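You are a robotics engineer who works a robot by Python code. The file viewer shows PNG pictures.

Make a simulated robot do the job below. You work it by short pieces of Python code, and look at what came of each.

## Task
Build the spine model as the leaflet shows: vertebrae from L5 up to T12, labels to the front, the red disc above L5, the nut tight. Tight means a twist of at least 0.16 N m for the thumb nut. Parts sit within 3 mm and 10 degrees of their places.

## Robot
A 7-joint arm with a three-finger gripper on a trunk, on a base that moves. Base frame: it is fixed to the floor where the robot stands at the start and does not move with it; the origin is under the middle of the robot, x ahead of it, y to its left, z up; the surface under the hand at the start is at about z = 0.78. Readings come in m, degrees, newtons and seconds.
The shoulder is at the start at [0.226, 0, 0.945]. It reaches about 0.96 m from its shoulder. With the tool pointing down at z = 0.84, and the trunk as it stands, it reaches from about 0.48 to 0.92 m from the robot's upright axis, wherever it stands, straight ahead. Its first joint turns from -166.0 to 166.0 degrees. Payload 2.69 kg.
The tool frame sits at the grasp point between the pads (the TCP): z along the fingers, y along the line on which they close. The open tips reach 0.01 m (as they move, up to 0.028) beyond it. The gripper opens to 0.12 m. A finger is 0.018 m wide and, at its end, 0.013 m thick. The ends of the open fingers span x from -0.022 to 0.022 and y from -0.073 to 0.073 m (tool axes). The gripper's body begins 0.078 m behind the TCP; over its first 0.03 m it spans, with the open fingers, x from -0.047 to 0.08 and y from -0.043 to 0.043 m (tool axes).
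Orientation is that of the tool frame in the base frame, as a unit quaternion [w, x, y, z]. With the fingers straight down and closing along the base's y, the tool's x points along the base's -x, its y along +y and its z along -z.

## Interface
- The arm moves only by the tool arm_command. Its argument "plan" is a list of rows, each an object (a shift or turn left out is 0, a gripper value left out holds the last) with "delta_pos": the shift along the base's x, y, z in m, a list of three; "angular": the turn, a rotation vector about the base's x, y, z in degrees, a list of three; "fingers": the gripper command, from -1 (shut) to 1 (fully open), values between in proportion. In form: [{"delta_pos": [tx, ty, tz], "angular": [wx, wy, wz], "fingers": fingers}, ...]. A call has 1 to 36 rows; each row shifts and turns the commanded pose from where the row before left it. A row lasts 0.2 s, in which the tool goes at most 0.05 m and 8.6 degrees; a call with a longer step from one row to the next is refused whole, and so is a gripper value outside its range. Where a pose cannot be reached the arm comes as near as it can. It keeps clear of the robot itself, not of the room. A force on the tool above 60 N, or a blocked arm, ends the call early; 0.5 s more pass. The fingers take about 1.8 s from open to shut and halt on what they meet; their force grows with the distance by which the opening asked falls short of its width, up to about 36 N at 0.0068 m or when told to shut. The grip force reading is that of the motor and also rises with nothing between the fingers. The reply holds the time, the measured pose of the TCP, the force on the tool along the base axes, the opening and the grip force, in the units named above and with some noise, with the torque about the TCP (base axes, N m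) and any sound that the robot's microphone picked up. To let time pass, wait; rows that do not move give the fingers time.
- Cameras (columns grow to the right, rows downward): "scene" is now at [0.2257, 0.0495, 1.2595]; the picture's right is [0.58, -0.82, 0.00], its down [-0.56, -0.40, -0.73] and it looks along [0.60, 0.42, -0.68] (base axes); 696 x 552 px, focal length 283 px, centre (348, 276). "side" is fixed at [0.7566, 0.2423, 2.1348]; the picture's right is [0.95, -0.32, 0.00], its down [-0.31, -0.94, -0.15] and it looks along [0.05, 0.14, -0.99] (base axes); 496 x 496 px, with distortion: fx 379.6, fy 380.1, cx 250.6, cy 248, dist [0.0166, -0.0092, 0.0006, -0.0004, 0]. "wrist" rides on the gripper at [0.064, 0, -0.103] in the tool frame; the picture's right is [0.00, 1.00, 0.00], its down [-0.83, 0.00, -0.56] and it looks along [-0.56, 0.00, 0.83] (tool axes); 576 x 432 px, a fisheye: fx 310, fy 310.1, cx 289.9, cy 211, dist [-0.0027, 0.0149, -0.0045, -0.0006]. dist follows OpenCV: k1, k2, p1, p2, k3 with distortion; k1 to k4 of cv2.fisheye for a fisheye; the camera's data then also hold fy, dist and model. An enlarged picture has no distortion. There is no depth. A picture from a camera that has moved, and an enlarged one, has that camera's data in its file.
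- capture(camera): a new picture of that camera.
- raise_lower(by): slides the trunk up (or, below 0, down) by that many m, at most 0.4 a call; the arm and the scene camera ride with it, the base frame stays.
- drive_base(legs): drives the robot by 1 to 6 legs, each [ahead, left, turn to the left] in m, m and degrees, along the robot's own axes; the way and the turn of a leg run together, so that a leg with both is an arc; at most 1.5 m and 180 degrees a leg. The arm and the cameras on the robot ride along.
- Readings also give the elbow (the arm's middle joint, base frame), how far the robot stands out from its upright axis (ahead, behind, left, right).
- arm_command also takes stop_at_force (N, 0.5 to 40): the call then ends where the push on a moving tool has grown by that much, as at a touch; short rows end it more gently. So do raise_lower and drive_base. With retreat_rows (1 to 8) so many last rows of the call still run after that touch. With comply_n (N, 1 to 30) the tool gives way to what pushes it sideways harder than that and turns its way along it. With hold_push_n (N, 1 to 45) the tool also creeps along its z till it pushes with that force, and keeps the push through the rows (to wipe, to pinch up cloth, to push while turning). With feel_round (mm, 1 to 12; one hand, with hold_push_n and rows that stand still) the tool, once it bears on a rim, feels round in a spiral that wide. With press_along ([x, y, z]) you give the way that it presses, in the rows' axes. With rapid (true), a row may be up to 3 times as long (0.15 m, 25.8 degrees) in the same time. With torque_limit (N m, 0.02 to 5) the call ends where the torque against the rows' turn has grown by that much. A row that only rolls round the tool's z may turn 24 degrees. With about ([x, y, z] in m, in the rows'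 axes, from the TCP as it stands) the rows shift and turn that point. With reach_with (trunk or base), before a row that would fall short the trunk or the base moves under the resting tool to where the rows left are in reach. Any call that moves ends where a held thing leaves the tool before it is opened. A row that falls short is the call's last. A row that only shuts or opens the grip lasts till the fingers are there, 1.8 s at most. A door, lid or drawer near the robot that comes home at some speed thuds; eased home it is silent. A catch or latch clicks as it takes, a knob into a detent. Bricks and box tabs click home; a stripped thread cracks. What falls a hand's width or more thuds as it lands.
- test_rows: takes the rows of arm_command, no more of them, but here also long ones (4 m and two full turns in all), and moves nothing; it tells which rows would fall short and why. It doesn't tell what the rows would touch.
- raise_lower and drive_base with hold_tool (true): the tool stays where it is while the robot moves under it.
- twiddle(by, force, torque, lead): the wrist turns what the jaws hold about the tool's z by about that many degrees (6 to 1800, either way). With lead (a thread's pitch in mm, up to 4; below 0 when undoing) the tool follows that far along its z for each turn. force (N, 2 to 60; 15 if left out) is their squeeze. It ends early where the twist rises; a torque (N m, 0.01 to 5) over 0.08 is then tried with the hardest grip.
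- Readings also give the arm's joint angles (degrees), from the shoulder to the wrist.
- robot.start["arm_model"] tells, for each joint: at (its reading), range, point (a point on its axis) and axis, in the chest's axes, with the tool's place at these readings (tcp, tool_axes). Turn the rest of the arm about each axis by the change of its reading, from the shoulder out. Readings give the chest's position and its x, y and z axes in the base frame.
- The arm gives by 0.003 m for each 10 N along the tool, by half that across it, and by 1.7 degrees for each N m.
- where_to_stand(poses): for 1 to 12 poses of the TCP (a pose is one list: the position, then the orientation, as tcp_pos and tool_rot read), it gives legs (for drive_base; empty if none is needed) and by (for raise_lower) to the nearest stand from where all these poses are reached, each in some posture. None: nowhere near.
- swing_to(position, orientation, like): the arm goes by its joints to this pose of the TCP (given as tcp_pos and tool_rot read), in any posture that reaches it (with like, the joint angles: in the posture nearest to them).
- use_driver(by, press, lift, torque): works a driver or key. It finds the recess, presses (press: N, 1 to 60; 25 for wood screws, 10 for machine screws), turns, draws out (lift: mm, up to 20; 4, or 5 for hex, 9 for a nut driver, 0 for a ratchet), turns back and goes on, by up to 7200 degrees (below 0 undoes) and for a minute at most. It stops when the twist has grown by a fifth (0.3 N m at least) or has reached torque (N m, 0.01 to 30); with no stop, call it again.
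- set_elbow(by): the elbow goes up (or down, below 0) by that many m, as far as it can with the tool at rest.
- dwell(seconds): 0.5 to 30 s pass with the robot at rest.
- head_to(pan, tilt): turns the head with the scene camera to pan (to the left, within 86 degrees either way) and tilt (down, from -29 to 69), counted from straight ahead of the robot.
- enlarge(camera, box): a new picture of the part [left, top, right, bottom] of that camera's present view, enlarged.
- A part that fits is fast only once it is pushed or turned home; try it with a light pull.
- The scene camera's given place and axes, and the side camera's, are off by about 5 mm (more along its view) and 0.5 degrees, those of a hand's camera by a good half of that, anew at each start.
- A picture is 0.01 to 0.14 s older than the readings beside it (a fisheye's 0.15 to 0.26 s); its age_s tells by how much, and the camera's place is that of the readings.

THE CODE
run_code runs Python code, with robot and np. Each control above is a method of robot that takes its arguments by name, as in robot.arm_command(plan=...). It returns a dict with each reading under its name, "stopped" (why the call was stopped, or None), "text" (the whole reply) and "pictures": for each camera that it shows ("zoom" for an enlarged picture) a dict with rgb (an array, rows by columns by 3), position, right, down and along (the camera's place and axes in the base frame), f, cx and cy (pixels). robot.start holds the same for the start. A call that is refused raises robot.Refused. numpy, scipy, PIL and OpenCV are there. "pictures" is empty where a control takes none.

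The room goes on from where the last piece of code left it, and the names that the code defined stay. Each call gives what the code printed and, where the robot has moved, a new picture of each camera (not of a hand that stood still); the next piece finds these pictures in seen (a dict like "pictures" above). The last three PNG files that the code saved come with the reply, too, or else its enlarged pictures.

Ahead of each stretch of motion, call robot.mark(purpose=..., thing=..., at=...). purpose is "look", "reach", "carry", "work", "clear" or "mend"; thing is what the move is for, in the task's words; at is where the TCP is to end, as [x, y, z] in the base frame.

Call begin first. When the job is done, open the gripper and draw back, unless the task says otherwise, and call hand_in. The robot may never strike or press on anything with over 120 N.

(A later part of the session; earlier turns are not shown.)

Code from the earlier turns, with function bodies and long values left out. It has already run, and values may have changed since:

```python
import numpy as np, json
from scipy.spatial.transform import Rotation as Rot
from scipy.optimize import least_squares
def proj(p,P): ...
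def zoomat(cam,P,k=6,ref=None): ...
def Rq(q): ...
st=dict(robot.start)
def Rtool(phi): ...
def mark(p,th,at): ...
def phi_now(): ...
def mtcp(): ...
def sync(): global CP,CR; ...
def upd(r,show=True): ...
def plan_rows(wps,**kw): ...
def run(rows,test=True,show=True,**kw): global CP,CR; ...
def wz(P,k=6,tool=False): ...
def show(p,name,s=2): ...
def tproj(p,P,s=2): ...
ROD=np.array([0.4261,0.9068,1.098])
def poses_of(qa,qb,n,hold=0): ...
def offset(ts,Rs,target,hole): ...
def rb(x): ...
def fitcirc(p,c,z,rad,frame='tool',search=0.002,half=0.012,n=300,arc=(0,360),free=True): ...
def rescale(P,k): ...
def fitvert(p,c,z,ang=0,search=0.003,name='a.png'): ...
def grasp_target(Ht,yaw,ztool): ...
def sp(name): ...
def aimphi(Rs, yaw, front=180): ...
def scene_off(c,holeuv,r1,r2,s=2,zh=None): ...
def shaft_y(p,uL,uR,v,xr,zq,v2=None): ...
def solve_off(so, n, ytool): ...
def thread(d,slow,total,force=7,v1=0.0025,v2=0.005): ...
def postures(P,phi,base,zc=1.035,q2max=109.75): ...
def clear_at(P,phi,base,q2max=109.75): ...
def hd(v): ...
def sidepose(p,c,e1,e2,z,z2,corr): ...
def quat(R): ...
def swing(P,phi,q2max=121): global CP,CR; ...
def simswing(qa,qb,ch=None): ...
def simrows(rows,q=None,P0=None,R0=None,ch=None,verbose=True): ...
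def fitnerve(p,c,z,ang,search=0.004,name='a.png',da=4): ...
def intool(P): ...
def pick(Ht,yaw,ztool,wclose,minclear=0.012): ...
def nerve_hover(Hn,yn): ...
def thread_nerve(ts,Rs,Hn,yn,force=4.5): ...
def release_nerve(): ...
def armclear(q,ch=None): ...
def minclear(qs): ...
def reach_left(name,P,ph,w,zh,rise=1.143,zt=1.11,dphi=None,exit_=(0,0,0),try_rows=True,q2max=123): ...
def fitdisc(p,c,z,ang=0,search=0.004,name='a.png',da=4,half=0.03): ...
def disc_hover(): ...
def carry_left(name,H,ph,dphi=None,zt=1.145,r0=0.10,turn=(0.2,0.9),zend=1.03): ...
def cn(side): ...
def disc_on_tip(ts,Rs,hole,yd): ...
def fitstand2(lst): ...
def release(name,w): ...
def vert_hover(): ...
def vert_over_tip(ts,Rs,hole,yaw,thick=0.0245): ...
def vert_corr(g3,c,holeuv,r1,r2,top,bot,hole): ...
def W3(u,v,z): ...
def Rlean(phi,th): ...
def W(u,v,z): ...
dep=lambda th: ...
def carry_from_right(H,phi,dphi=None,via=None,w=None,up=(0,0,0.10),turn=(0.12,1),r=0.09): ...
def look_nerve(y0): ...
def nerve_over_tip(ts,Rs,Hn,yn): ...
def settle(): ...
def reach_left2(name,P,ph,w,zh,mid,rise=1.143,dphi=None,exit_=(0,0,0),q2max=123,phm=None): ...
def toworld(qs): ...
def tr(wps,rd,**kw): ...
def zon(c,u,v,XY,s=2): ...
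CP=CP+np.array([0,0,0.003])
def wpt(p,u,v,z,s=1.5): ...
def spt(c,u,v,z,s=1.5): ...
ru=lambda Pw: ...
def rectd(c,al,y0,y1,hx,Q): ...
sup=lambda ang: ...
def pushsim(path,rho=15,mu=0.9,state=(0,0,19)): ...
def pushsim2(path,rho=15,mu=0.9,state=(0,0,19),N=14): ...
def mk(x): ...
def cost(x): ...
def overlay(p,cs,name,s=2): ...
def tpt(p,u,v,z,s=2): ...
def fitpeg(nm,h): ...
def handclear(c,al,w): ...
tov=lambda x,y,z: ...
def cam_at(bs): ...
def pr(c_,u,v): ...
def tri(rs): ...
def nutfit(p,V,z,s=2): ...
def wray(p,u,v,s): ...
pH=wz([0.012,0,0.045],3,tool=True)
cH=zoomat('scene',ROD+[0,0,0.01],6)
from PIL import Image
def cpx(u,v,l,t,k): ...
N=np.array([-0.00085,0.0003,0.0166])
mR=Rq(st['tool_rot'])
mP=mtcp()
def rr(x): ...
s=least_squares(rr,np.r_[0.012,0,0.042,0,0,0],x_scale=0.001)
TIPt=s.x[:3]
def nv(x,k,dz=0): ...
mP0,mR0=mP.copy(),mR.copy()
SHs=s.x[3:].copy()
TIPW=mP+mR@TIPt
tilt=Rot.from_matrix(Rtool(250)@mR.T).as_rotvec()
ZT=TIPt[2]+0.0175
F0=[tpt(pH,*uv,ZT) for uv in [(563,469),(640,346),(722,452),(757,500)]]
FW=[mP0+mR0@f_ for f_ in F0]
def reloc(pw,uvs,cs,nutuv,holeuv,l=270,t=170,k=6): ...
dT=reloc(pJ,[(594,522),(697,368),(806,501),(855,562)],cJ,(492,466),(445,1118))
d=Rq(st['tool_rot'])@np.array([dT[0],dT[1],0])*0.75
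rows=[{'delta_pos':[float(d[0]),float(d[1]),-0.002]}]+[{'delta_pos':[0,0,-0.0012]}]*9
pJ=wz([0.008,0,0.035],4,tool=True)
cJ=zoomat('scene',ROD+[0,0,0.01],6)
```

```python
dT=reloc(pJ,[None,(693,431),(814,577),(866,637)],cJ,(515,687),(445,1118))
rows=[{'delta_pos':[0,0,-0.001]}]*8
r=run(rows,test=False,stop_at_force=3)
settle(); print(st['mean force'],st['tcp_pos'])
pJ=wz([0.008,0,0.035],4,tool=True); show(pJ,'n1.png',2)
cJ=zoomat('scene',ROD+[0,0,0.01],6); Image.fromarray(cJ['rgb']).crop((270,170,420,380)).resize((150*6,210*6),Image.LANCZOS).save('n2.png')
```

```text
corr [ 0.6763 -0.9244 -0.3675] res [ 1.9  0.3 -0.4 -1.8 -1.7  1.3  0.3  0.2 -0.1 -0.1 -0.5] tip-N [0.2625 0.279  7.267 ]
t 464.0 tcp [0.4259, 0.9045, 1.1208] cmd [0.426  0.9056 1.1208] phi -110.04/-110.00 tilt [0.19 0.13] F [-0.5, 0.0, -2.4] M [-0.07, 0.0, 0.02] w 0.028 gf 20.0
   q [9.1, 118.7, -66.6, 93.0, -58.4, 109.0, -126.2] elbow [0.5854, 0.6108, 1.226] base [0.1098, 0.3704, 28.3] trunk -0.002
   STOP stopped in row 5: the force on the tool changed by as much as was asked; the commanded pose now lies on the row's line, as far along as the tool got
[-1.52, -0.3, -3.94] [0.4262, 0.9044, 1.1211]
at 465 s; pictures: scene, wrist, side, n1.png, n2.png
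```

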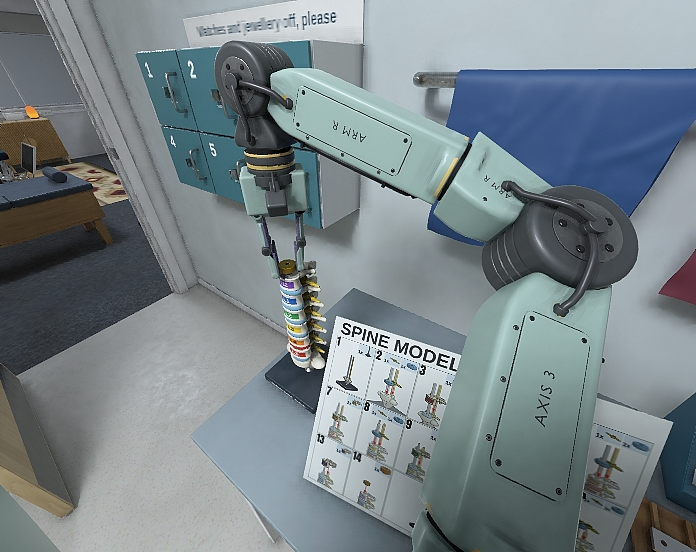

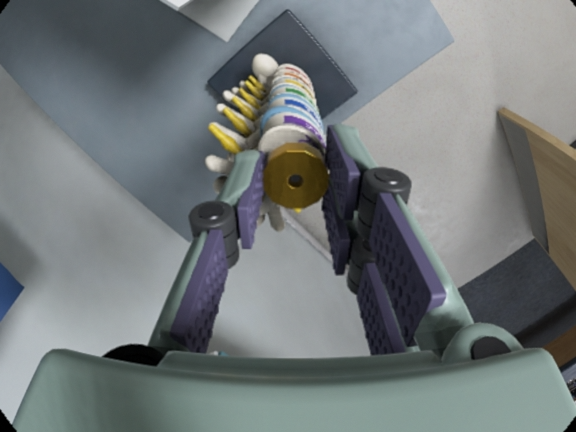

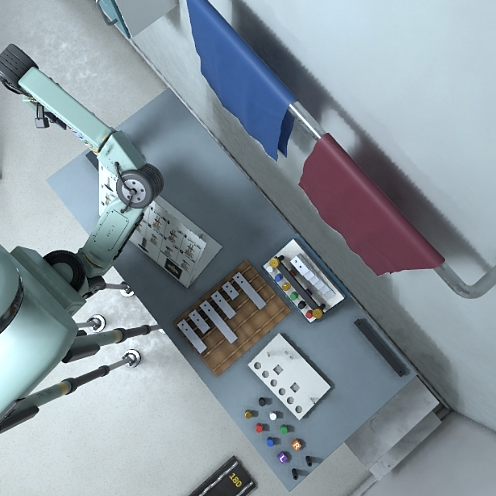

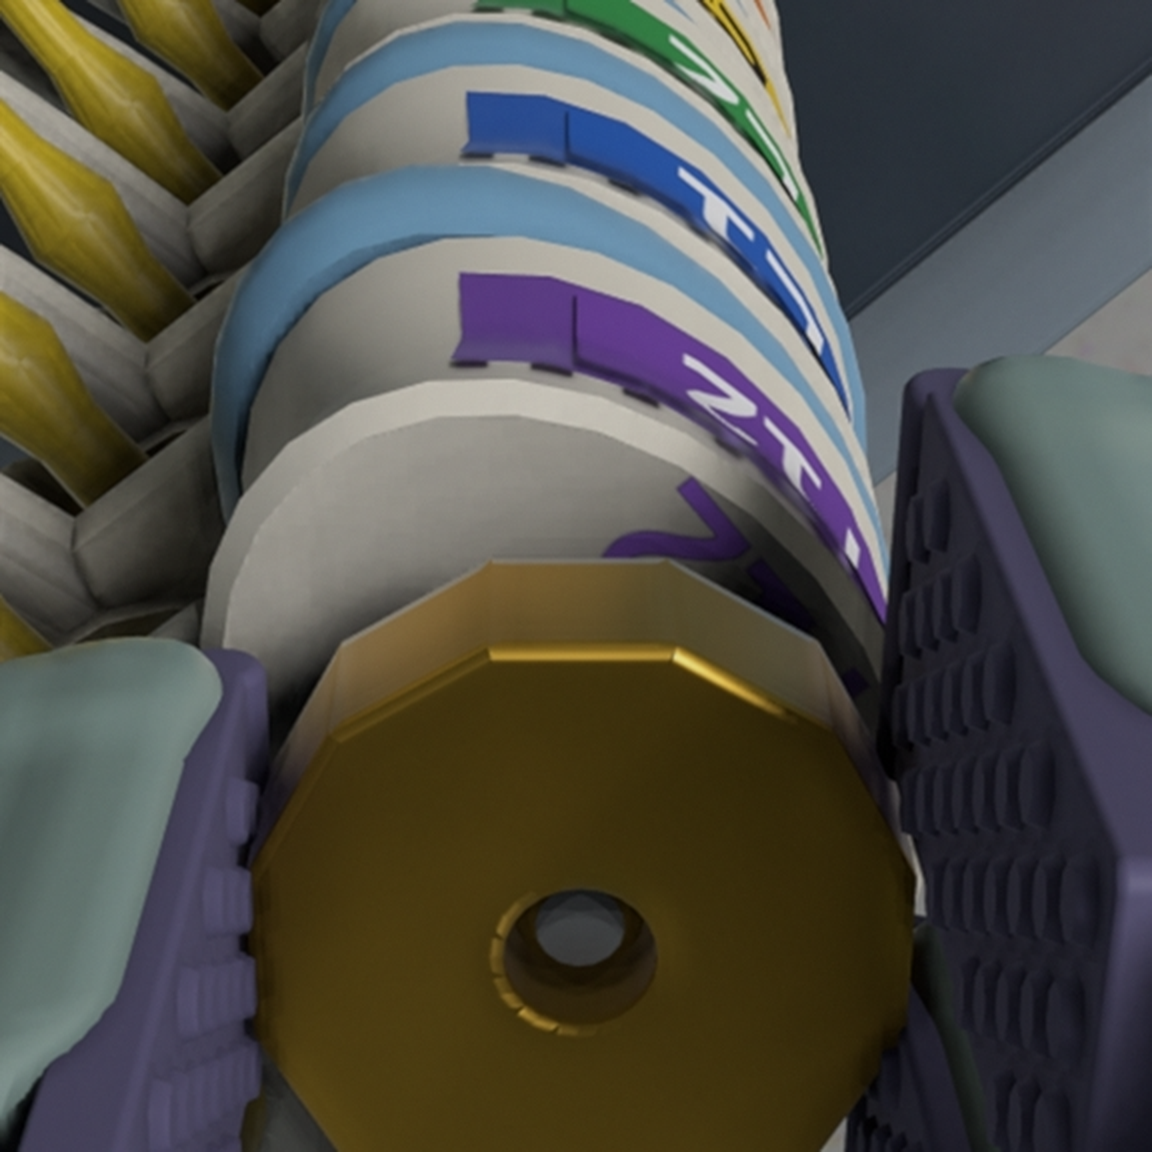

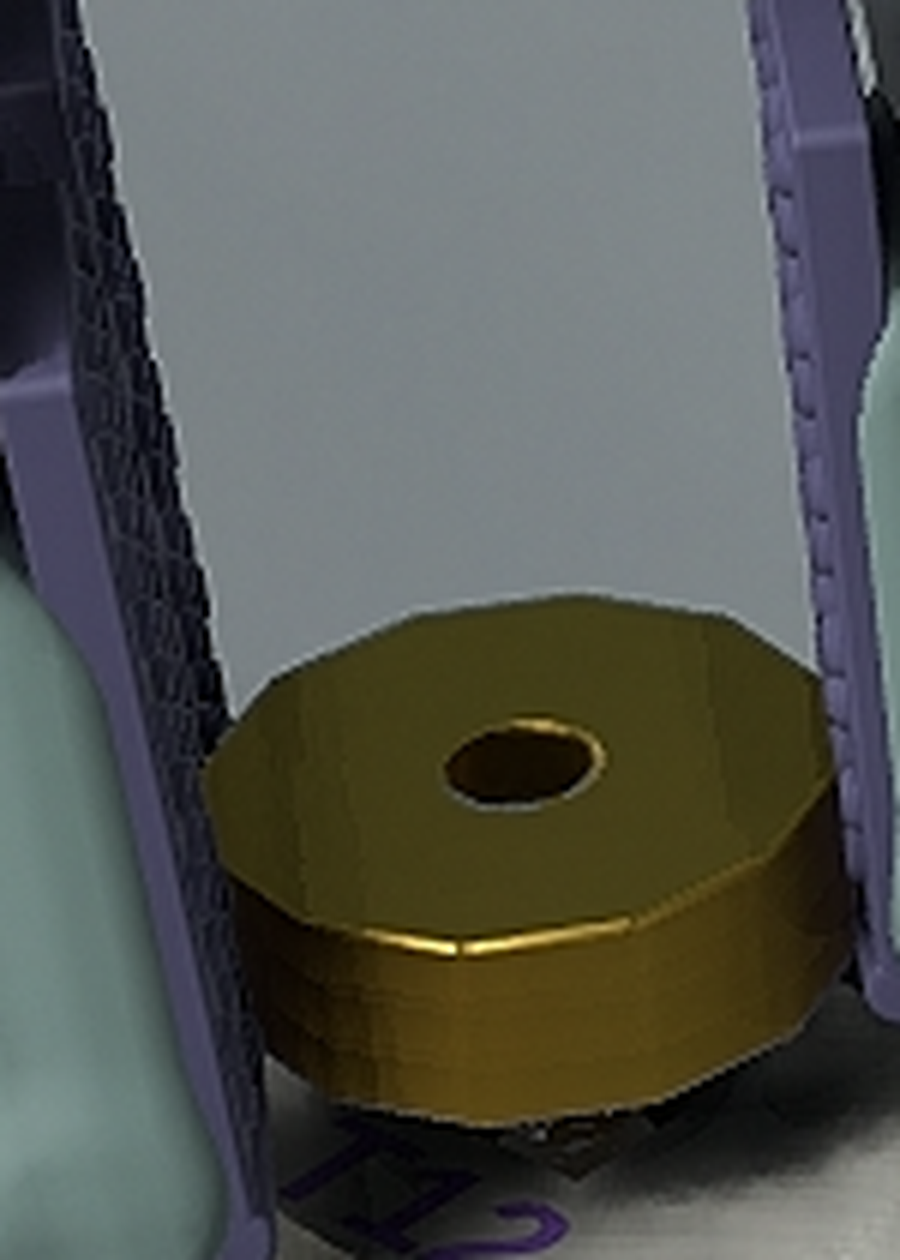

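```python
print('tip in bore',[ (z,(tpt(pJ,579.5,929,z)*1000).round(2)) for z in (0.0186,0.0196,0.0206)], tpt(pJ,580,960,0.0166)*1000)
print({k:v for k,v in st.items() if k.startswith('joints allow')})
z0=mtcp()[2]
mark('work','thumb nut',[0.4261,0.9048,1.115])
ang=[8,16]+[21]*8+[12,6]; print(sum(ang))
rows=[{'angular':[0,0,-float(a)]} for a in ang]+[{},{}]
print(robot.test_rows(plan=rows)['text'])
ab_=Rq(st['tool_rot'])@np.array([0.00025,0.0003,0])
r=robot.arm_command(plan=rows,hold_push_n=2,torque_limit=0.2,stop_at_force=10,about=[float(x) for x in ab_])
upd(r,False); sync(); upd(r); print(r['text'])
pK=wz([0.008,0,0.035],4,tool=True); show(pK,'n1.png',2)
cK=zoomat('scene',ROD+[0,0,0.01],6); show(cK,'n2.png',2)
```

```text
tip in bore [(0.0186, array([-0.48,  0.26, 18.6 ])), (0.0196, array([-1.01,  0.28, 19.6 ])), (0.0206, array([-1.53,  0.3 , 20.6 ]))] [-0.955   0.2615 16.6   ]
{"joints allow a turn about the tool's z of": [300.0, -50.0]}
210
every row is in reach
t 467.6 tcp [0.4259, 0.9069, 1.122] cmd [0.4259 0.9069 1.122 ] phi 39.62/39.62 tilt [0.03 0.25] F [1.5, 7.0, 0.2] M [0.12, -0.15, 0.02] w 0.028 gf 19.6
   q [12.1, 125.0, -71.6, 93.0, -53.1, 102.9, 79.9] elbow [0.5734, 0.5884, 1.255] base [0.1098, 0.3705, 28.3] trunk -0.002
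    {'mean force': [2.47, 5.7, 0.89]}
time: 467.6
tcp_pos: [0.4259, 0.9069, 1.122]
tool_rot: [-0.002, 0.941, 0.339, 0.001]
wrist_force: [1.5, 7.0, 0.2]
mean force: [2.47, 5.7, 0.89]
moment: [0.12, -0.15, 0.02]
width: 0.028
gripper_force: 19.6
joint angles: [12.1, 125.0, -71.6, 93.0, -53.1, 102.9, 79.9]
elbow: [0.5734, 0.5884, 1.255]
joints allow a turn about the tool's z of: [90.0, -260.0]
trunk travel left (down, up): [-0.615, -0.002]
robot x, y, heading: [0.1098, 0.3705, 28.3]
stands out: [0.624, 0.306, 0.366, 0.306]
chest position: [0.2187, 0.4305, 1.0368]
chest axes: [[0.8793, 0.4762, -0.0004], [-0.4762, 0.8793, -0.0003], [0.0002, 0.0005, 1.0]]
head pan, tilt: [28.1, 36.0]
at 468 s; pictures: scene, wrist, side, n1.png, n2.png
```

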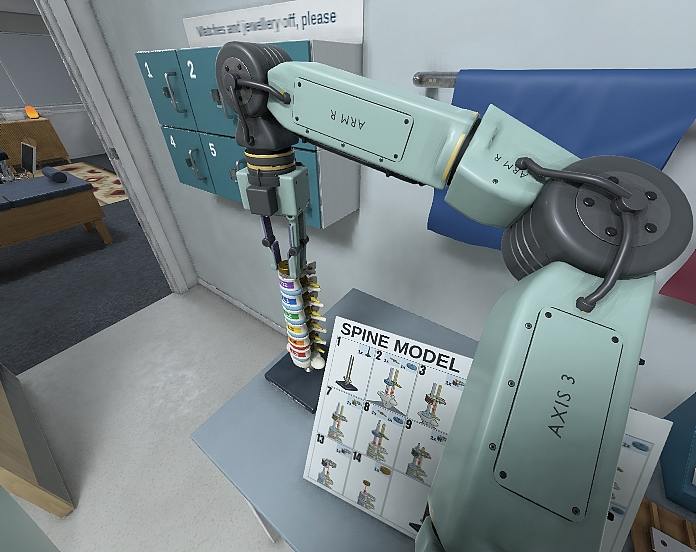

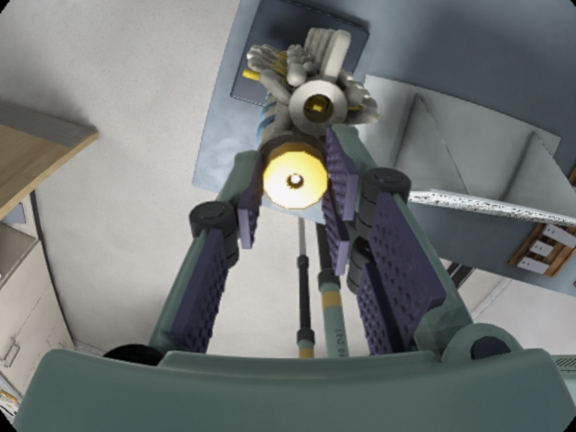

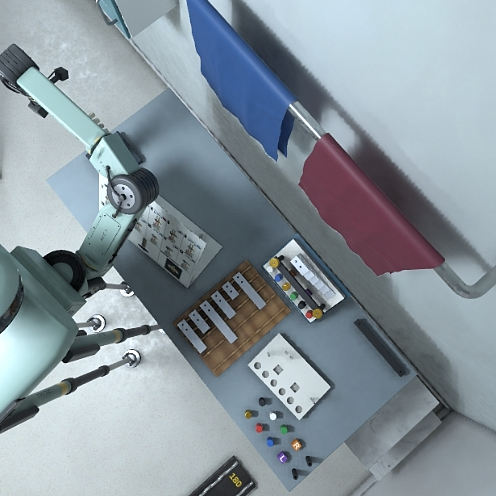

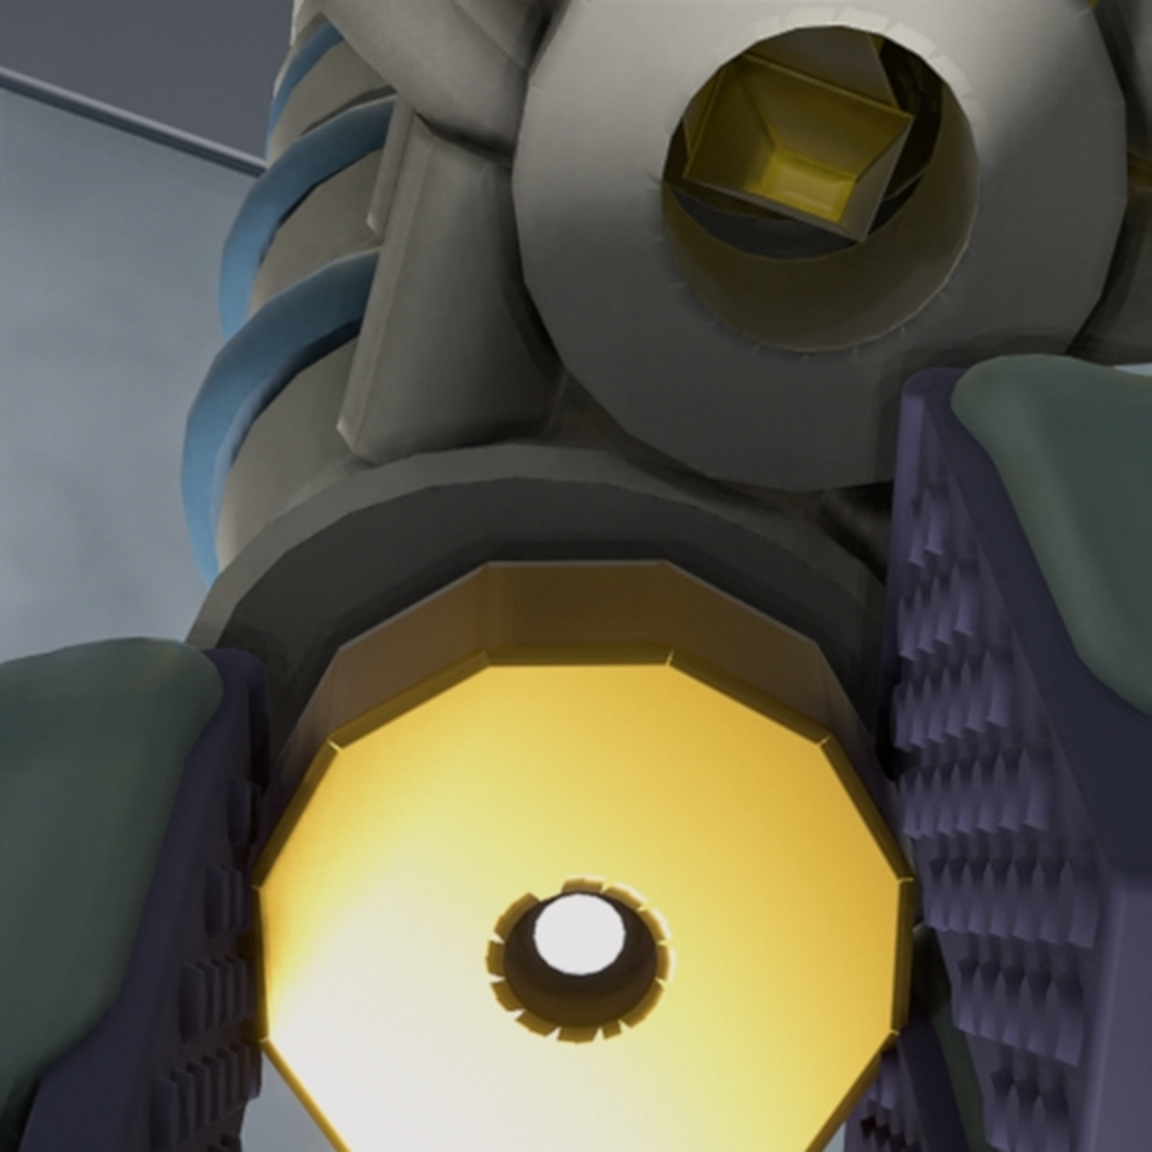

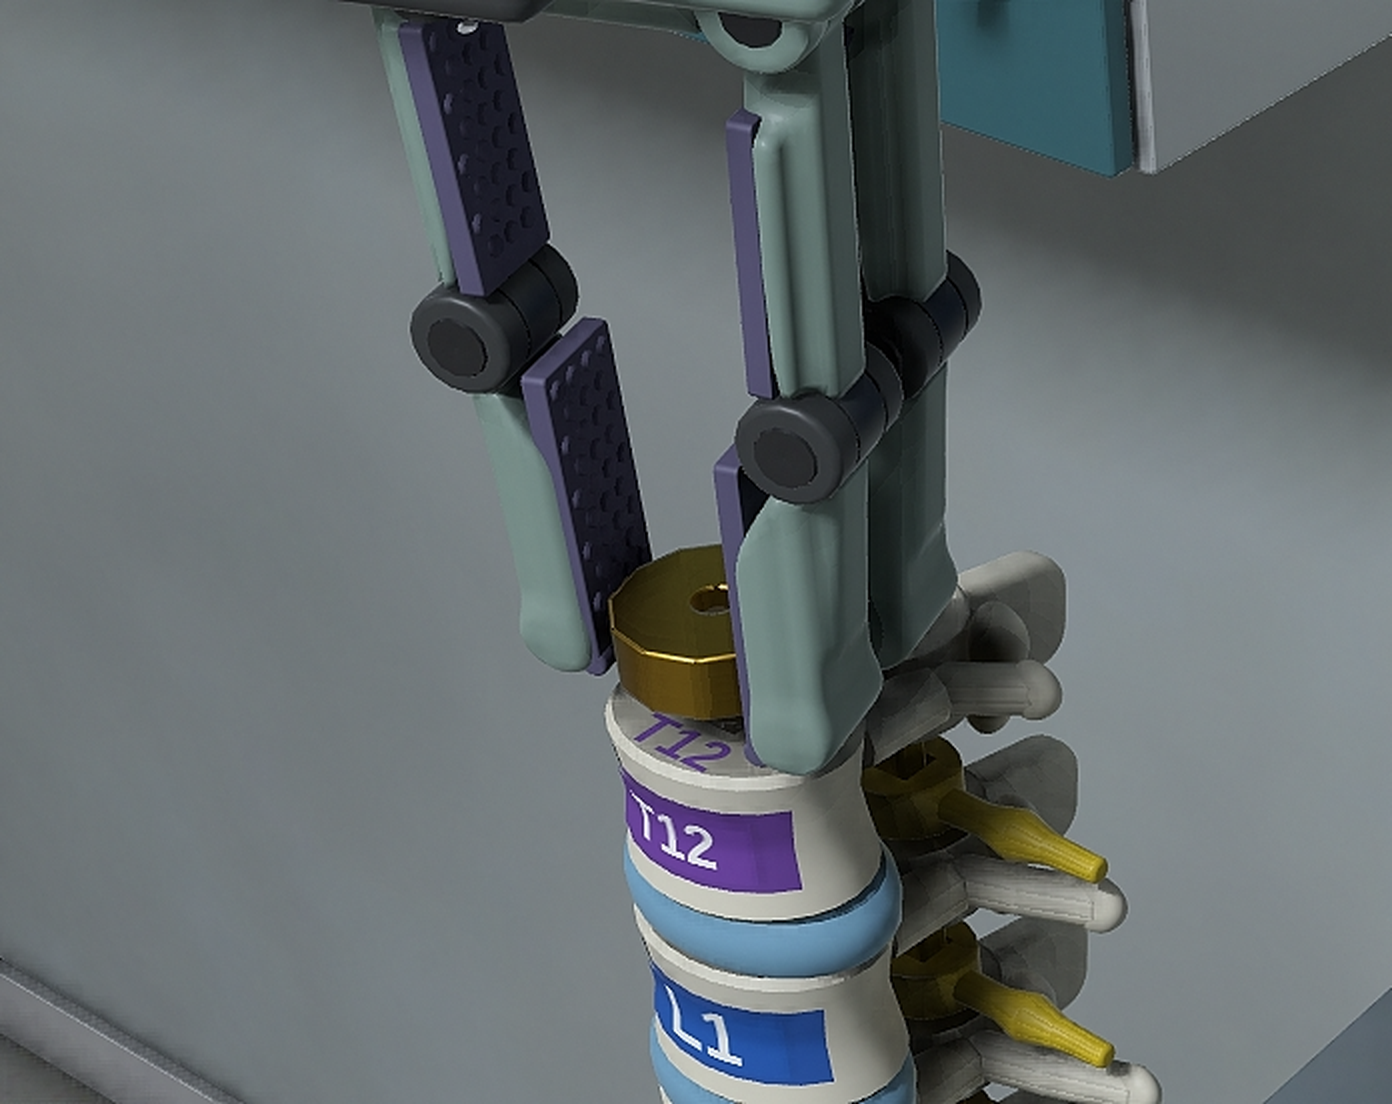

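```python
def crop(p,box,k,name): 
    im=Image.fromarray(p['rgb']).crop(box); im=im.resize((im.width*k,im.height*k),Image.BICUBIC); 
    if name: im.save(name)
    return im
a=crop(pJ,(235,425,345,535),6,None); b=crop(pK,(235,425,345,535),6,None)
a=Image.fromarray(np.clip(np.array(a).astype(float)*2.2,0,255).astype(np.uint8))
im=Image.new('RGB',(1320,660)); im.paste(a,(0,0)); im.paste(b,(660,0)); im.save('n1.png')
```

```text
at 468 s; pictures: n1.png
```

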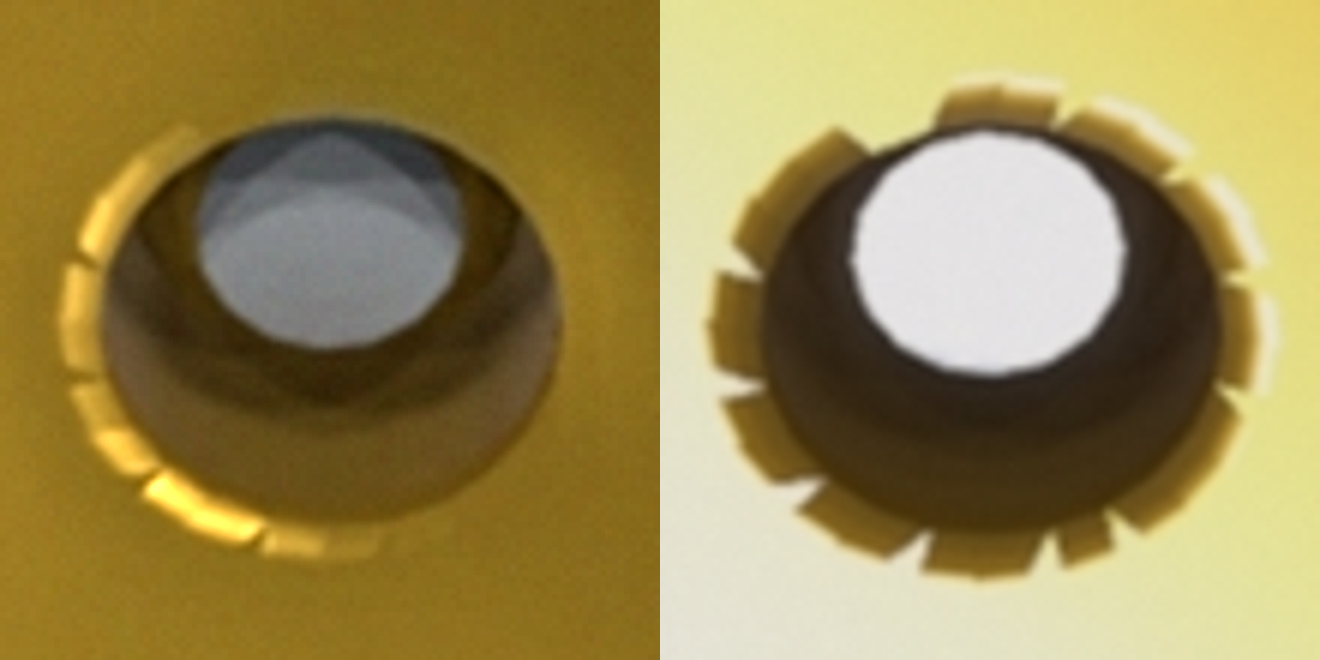

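```python
r=run([{'delta_pos':[0.0003,0.0008,0.0]},{},{}],test=False)
r=robot.twiddle(by=540,force=15,torque=0.26,lead=1.0)
upd(r,False); sync(); upd(r); print(r['text'])
settle()
pK=wz([0.008,0,0.035],4,tool=True); show(pK,'n1.png',2)
cK=zoomat('scene',ROD+[0,0,0.01],6); show(cK,'n2.png',2)
```

```text
t 468.2 tcp [0.4258, 0.9073, 1.1219] cmd [0.4262 0.9077 1.122 ] phi 39.62/39.62 tilt [-0.08  0.22] F [0.3, 3.8, 1.2] M [0.08, -0.12, 0.03] w 0.028 gf 19.9
   q [10.8, 122.4, -69.7, 92.8, -55.2, 105.2, 81.5] elbow [0.5819, 0.5979, 1.2424] base [0.1097, 0.3704, 28.3] trunk -0.002
    {'mean force': [0.15, 4.36, 2.35]}
t 504.7 tcp [0.4265, 0.9048, 1.1231] cmd [0.4265 0.9048 1.1231] phi 39.88/39.88 tilt [-0.7  0.6] F [1.0, 0.1, 0.2] M [0.03, 0.01, 0.02] w 0.0419 gf 0.1
   q [11.8, 123.6, -70.2, 92.9, -53.8, 103.9, 80.5] elbow [0.5757, 0.5925, 1.248] base [0.1098, 0.3704, 28.3] trunk -0.002
    {'mean force': [-0.09, 0.21, 0.06], 'fingers rolled': 540.0, 'strokes': 4}
time: 504.7
tcp_pos: [0.4265, 0.9048, 1.1231]
tool_rot: [-0.007, 0.94, 0.341, -0.004]
wrist_force: [1.0, 0.1, 0.2]
mean force: [-0.09, 0.21, 0.06]
moment: [0.03, 0.01, 0.02]
width: 0.0419
gripper_force: 0.1
joint angles: [11.8, 123.6, -70.2, 92.9, -53.8, 103.9, 80.5]
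elbow: [0.5757, 0.5925, 1.248]
trunk travel left (down, up): [-0.615, -0.002]
robot x, y, heading: [0.1098, 0.3704, 28.3]
stands out: [0.624, 0.306, 0.365, 0.306]
chest position: [0.2187, 0.4293, 1.0384]
chest axes: [[0.8793, 0.4762, -0.0001], [-0.4762, 0.8793, 0.0], [0.0, 0.0, 1.0]]
head pan, tilt: [28.1, 36.0]
fingers rolled: 540.0
strokes: 4
at 505 s; pictures: scene, wrist, side, n1.png, n2.png
```

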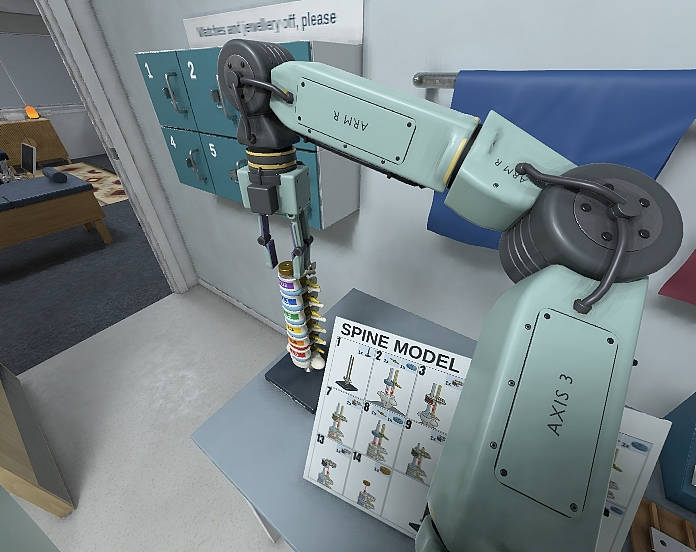

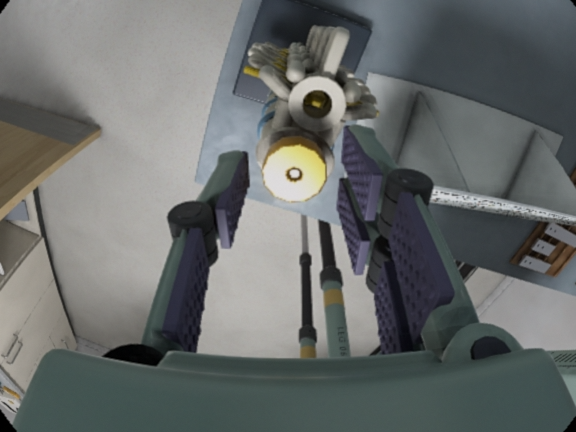

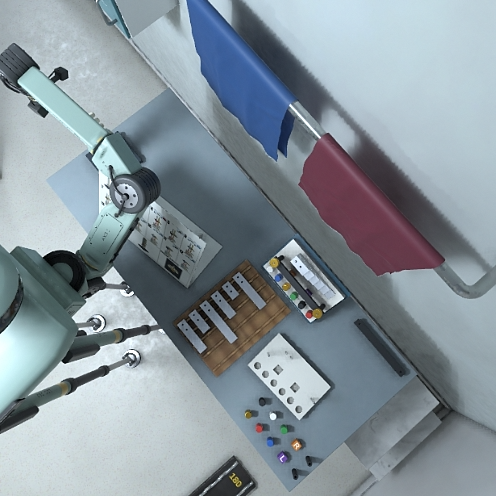

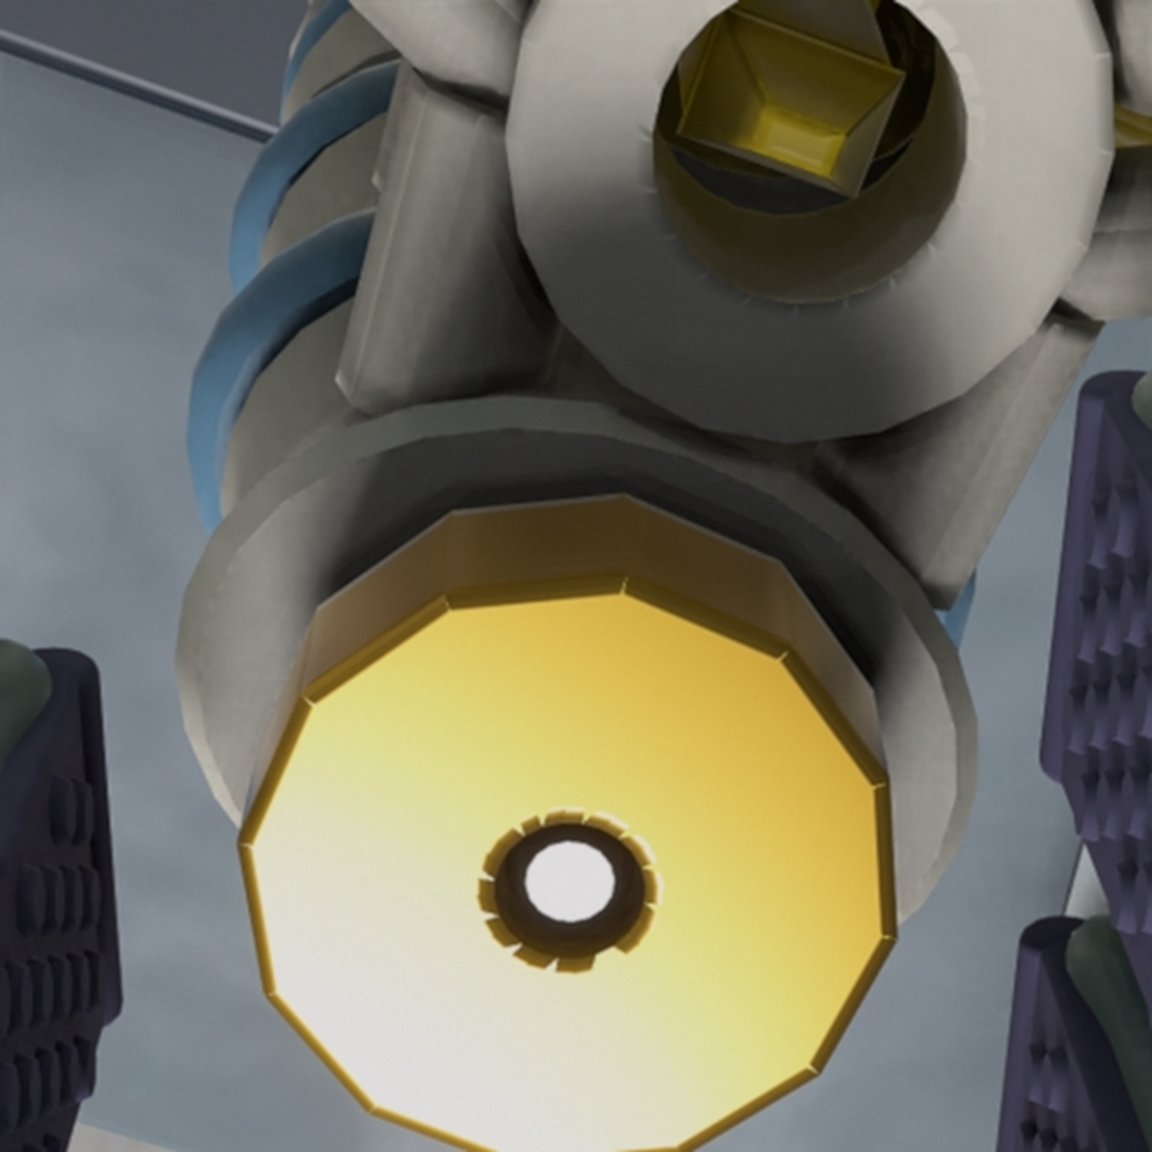

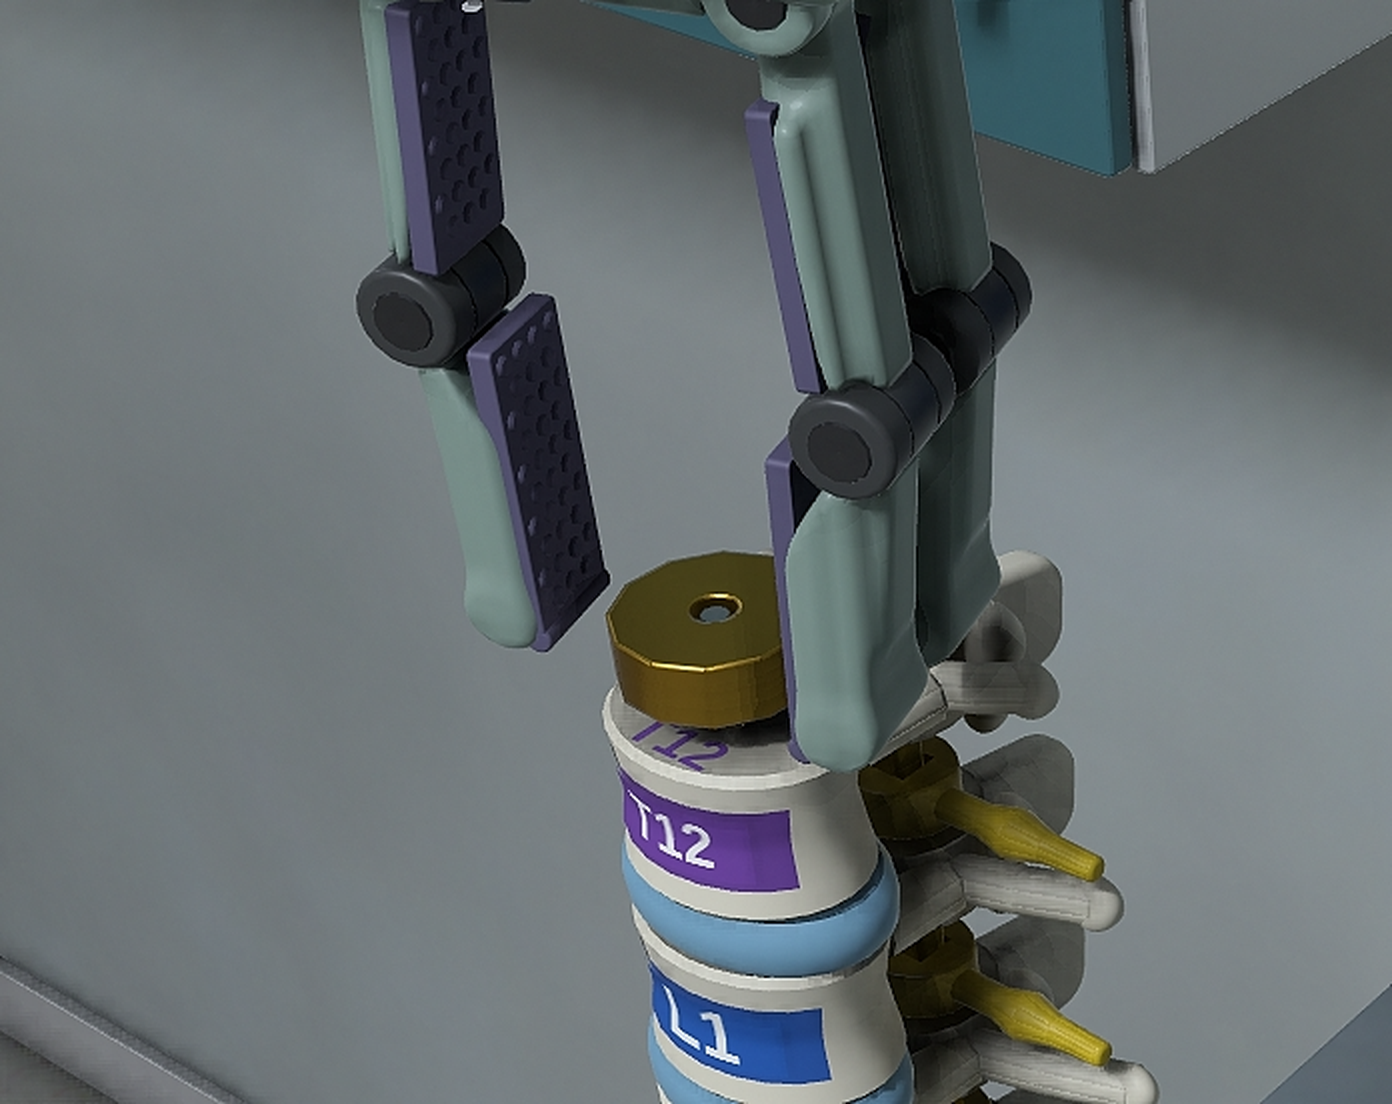

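```python
Vk=[(447,597),(626,577),(789,652),(887,786),(897,941),(820,1075),(371,1113),(268,995),(241,843),(303,697)]
ks=[-1,0,1,2,3,4,7,8,9,10]
def nutpose(p,V,ks):
    def rr(x):
        P=np.array([x[:3]+[0.015*np.cos(np.radians(15+30*k+x[3])),0.015*np.sin(np.radians(15+30*k+x[3])),0.0003] for k in ks])
        return (tproj(p,P)-np.array(V)).ravel()
    s_=least_squares(rr,[0,0,0.018,0],x_scale=[.001,.001,.001,1]); print('nut',s_.x[:3]*1000,'yaw',s_.x[3],'res',np.std(s_.fun)); return s_.x
x=nutpose(pK,Vk,ks)
print(mtcp()+Rq(st['tool_rot'])@x[:3])
```

```text
nut [-0.6578 -0.0946 22.1682] yaw -6.3028596514969095 res 1.8920799155781398
[0.4257 0.9046 1.101 ]
at 505 s; pictures: none, as the robot has not moved
```

```python
CR=Rq(st['tool_rot']); ph=phi_now()+6.3
d=CR@np.array([x[0]+0.0009,x[1]-0.0002,0]); d[2]=-0.0036
rows=plan_rows([CP+d],phi=ph,vmax=0.003)+[{}]
r=run(rows,test=False)
r=robot.twiddle(by=900,force=15,torque=0.26,lead=1.0)
upd(r,False); sync(); upd(r)
settle()
pK=wz([0.004,0,0.027],4,tool=True); show(pK,'n1.png',2)
cK=zoomat('scene',ROD+[0,0,0.01],6); show(cK,'n2.png',2)
```

```text
t 506.2 tcp [0.4263, 0.9045, 1.1191] cmd [0.4265 0.9052 1.1195] phi 46.16/46.18 tilt [0. 0.] F [0.2, -0.3, 0.0] M [0.03, 0.0, 0.01] w 0.0419 gf 0.1
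   q [9.6, 119.7, -67.7, 93.1, -57.6, 107.7, 76.8] elbow [0.585, 0.6061, 1.2267] base [0.1098, 0.3704, 28.3] trunk -0.002
t 568.4 tcp [0.4254, 0.9073, 1.1264] cmd [0.4254 0.9073 1.1264] phi 109.22/109.22 tilt [ 0.36 -0.68] F [-0.3, 0.5, 0.1] M [0.02, -0.02, 0.0] w 0.0 gf 29.3
   q [5.5, 114.1, -62.5, 91.6, -62.5, 115.0, 17.3] elbow [0.5875, 0.6336, 1.1984] base [0.1098, 0.3704, 28.3] trunk -0.002
   STOP the grip shut on nothing
    {'mean force': [0.0, -0.65, 0.29], 'fingers rolled': 713.0, 'strokes': 5}
at 569 s; pictures: scene, wrist, side, n1.png, n2.png
```

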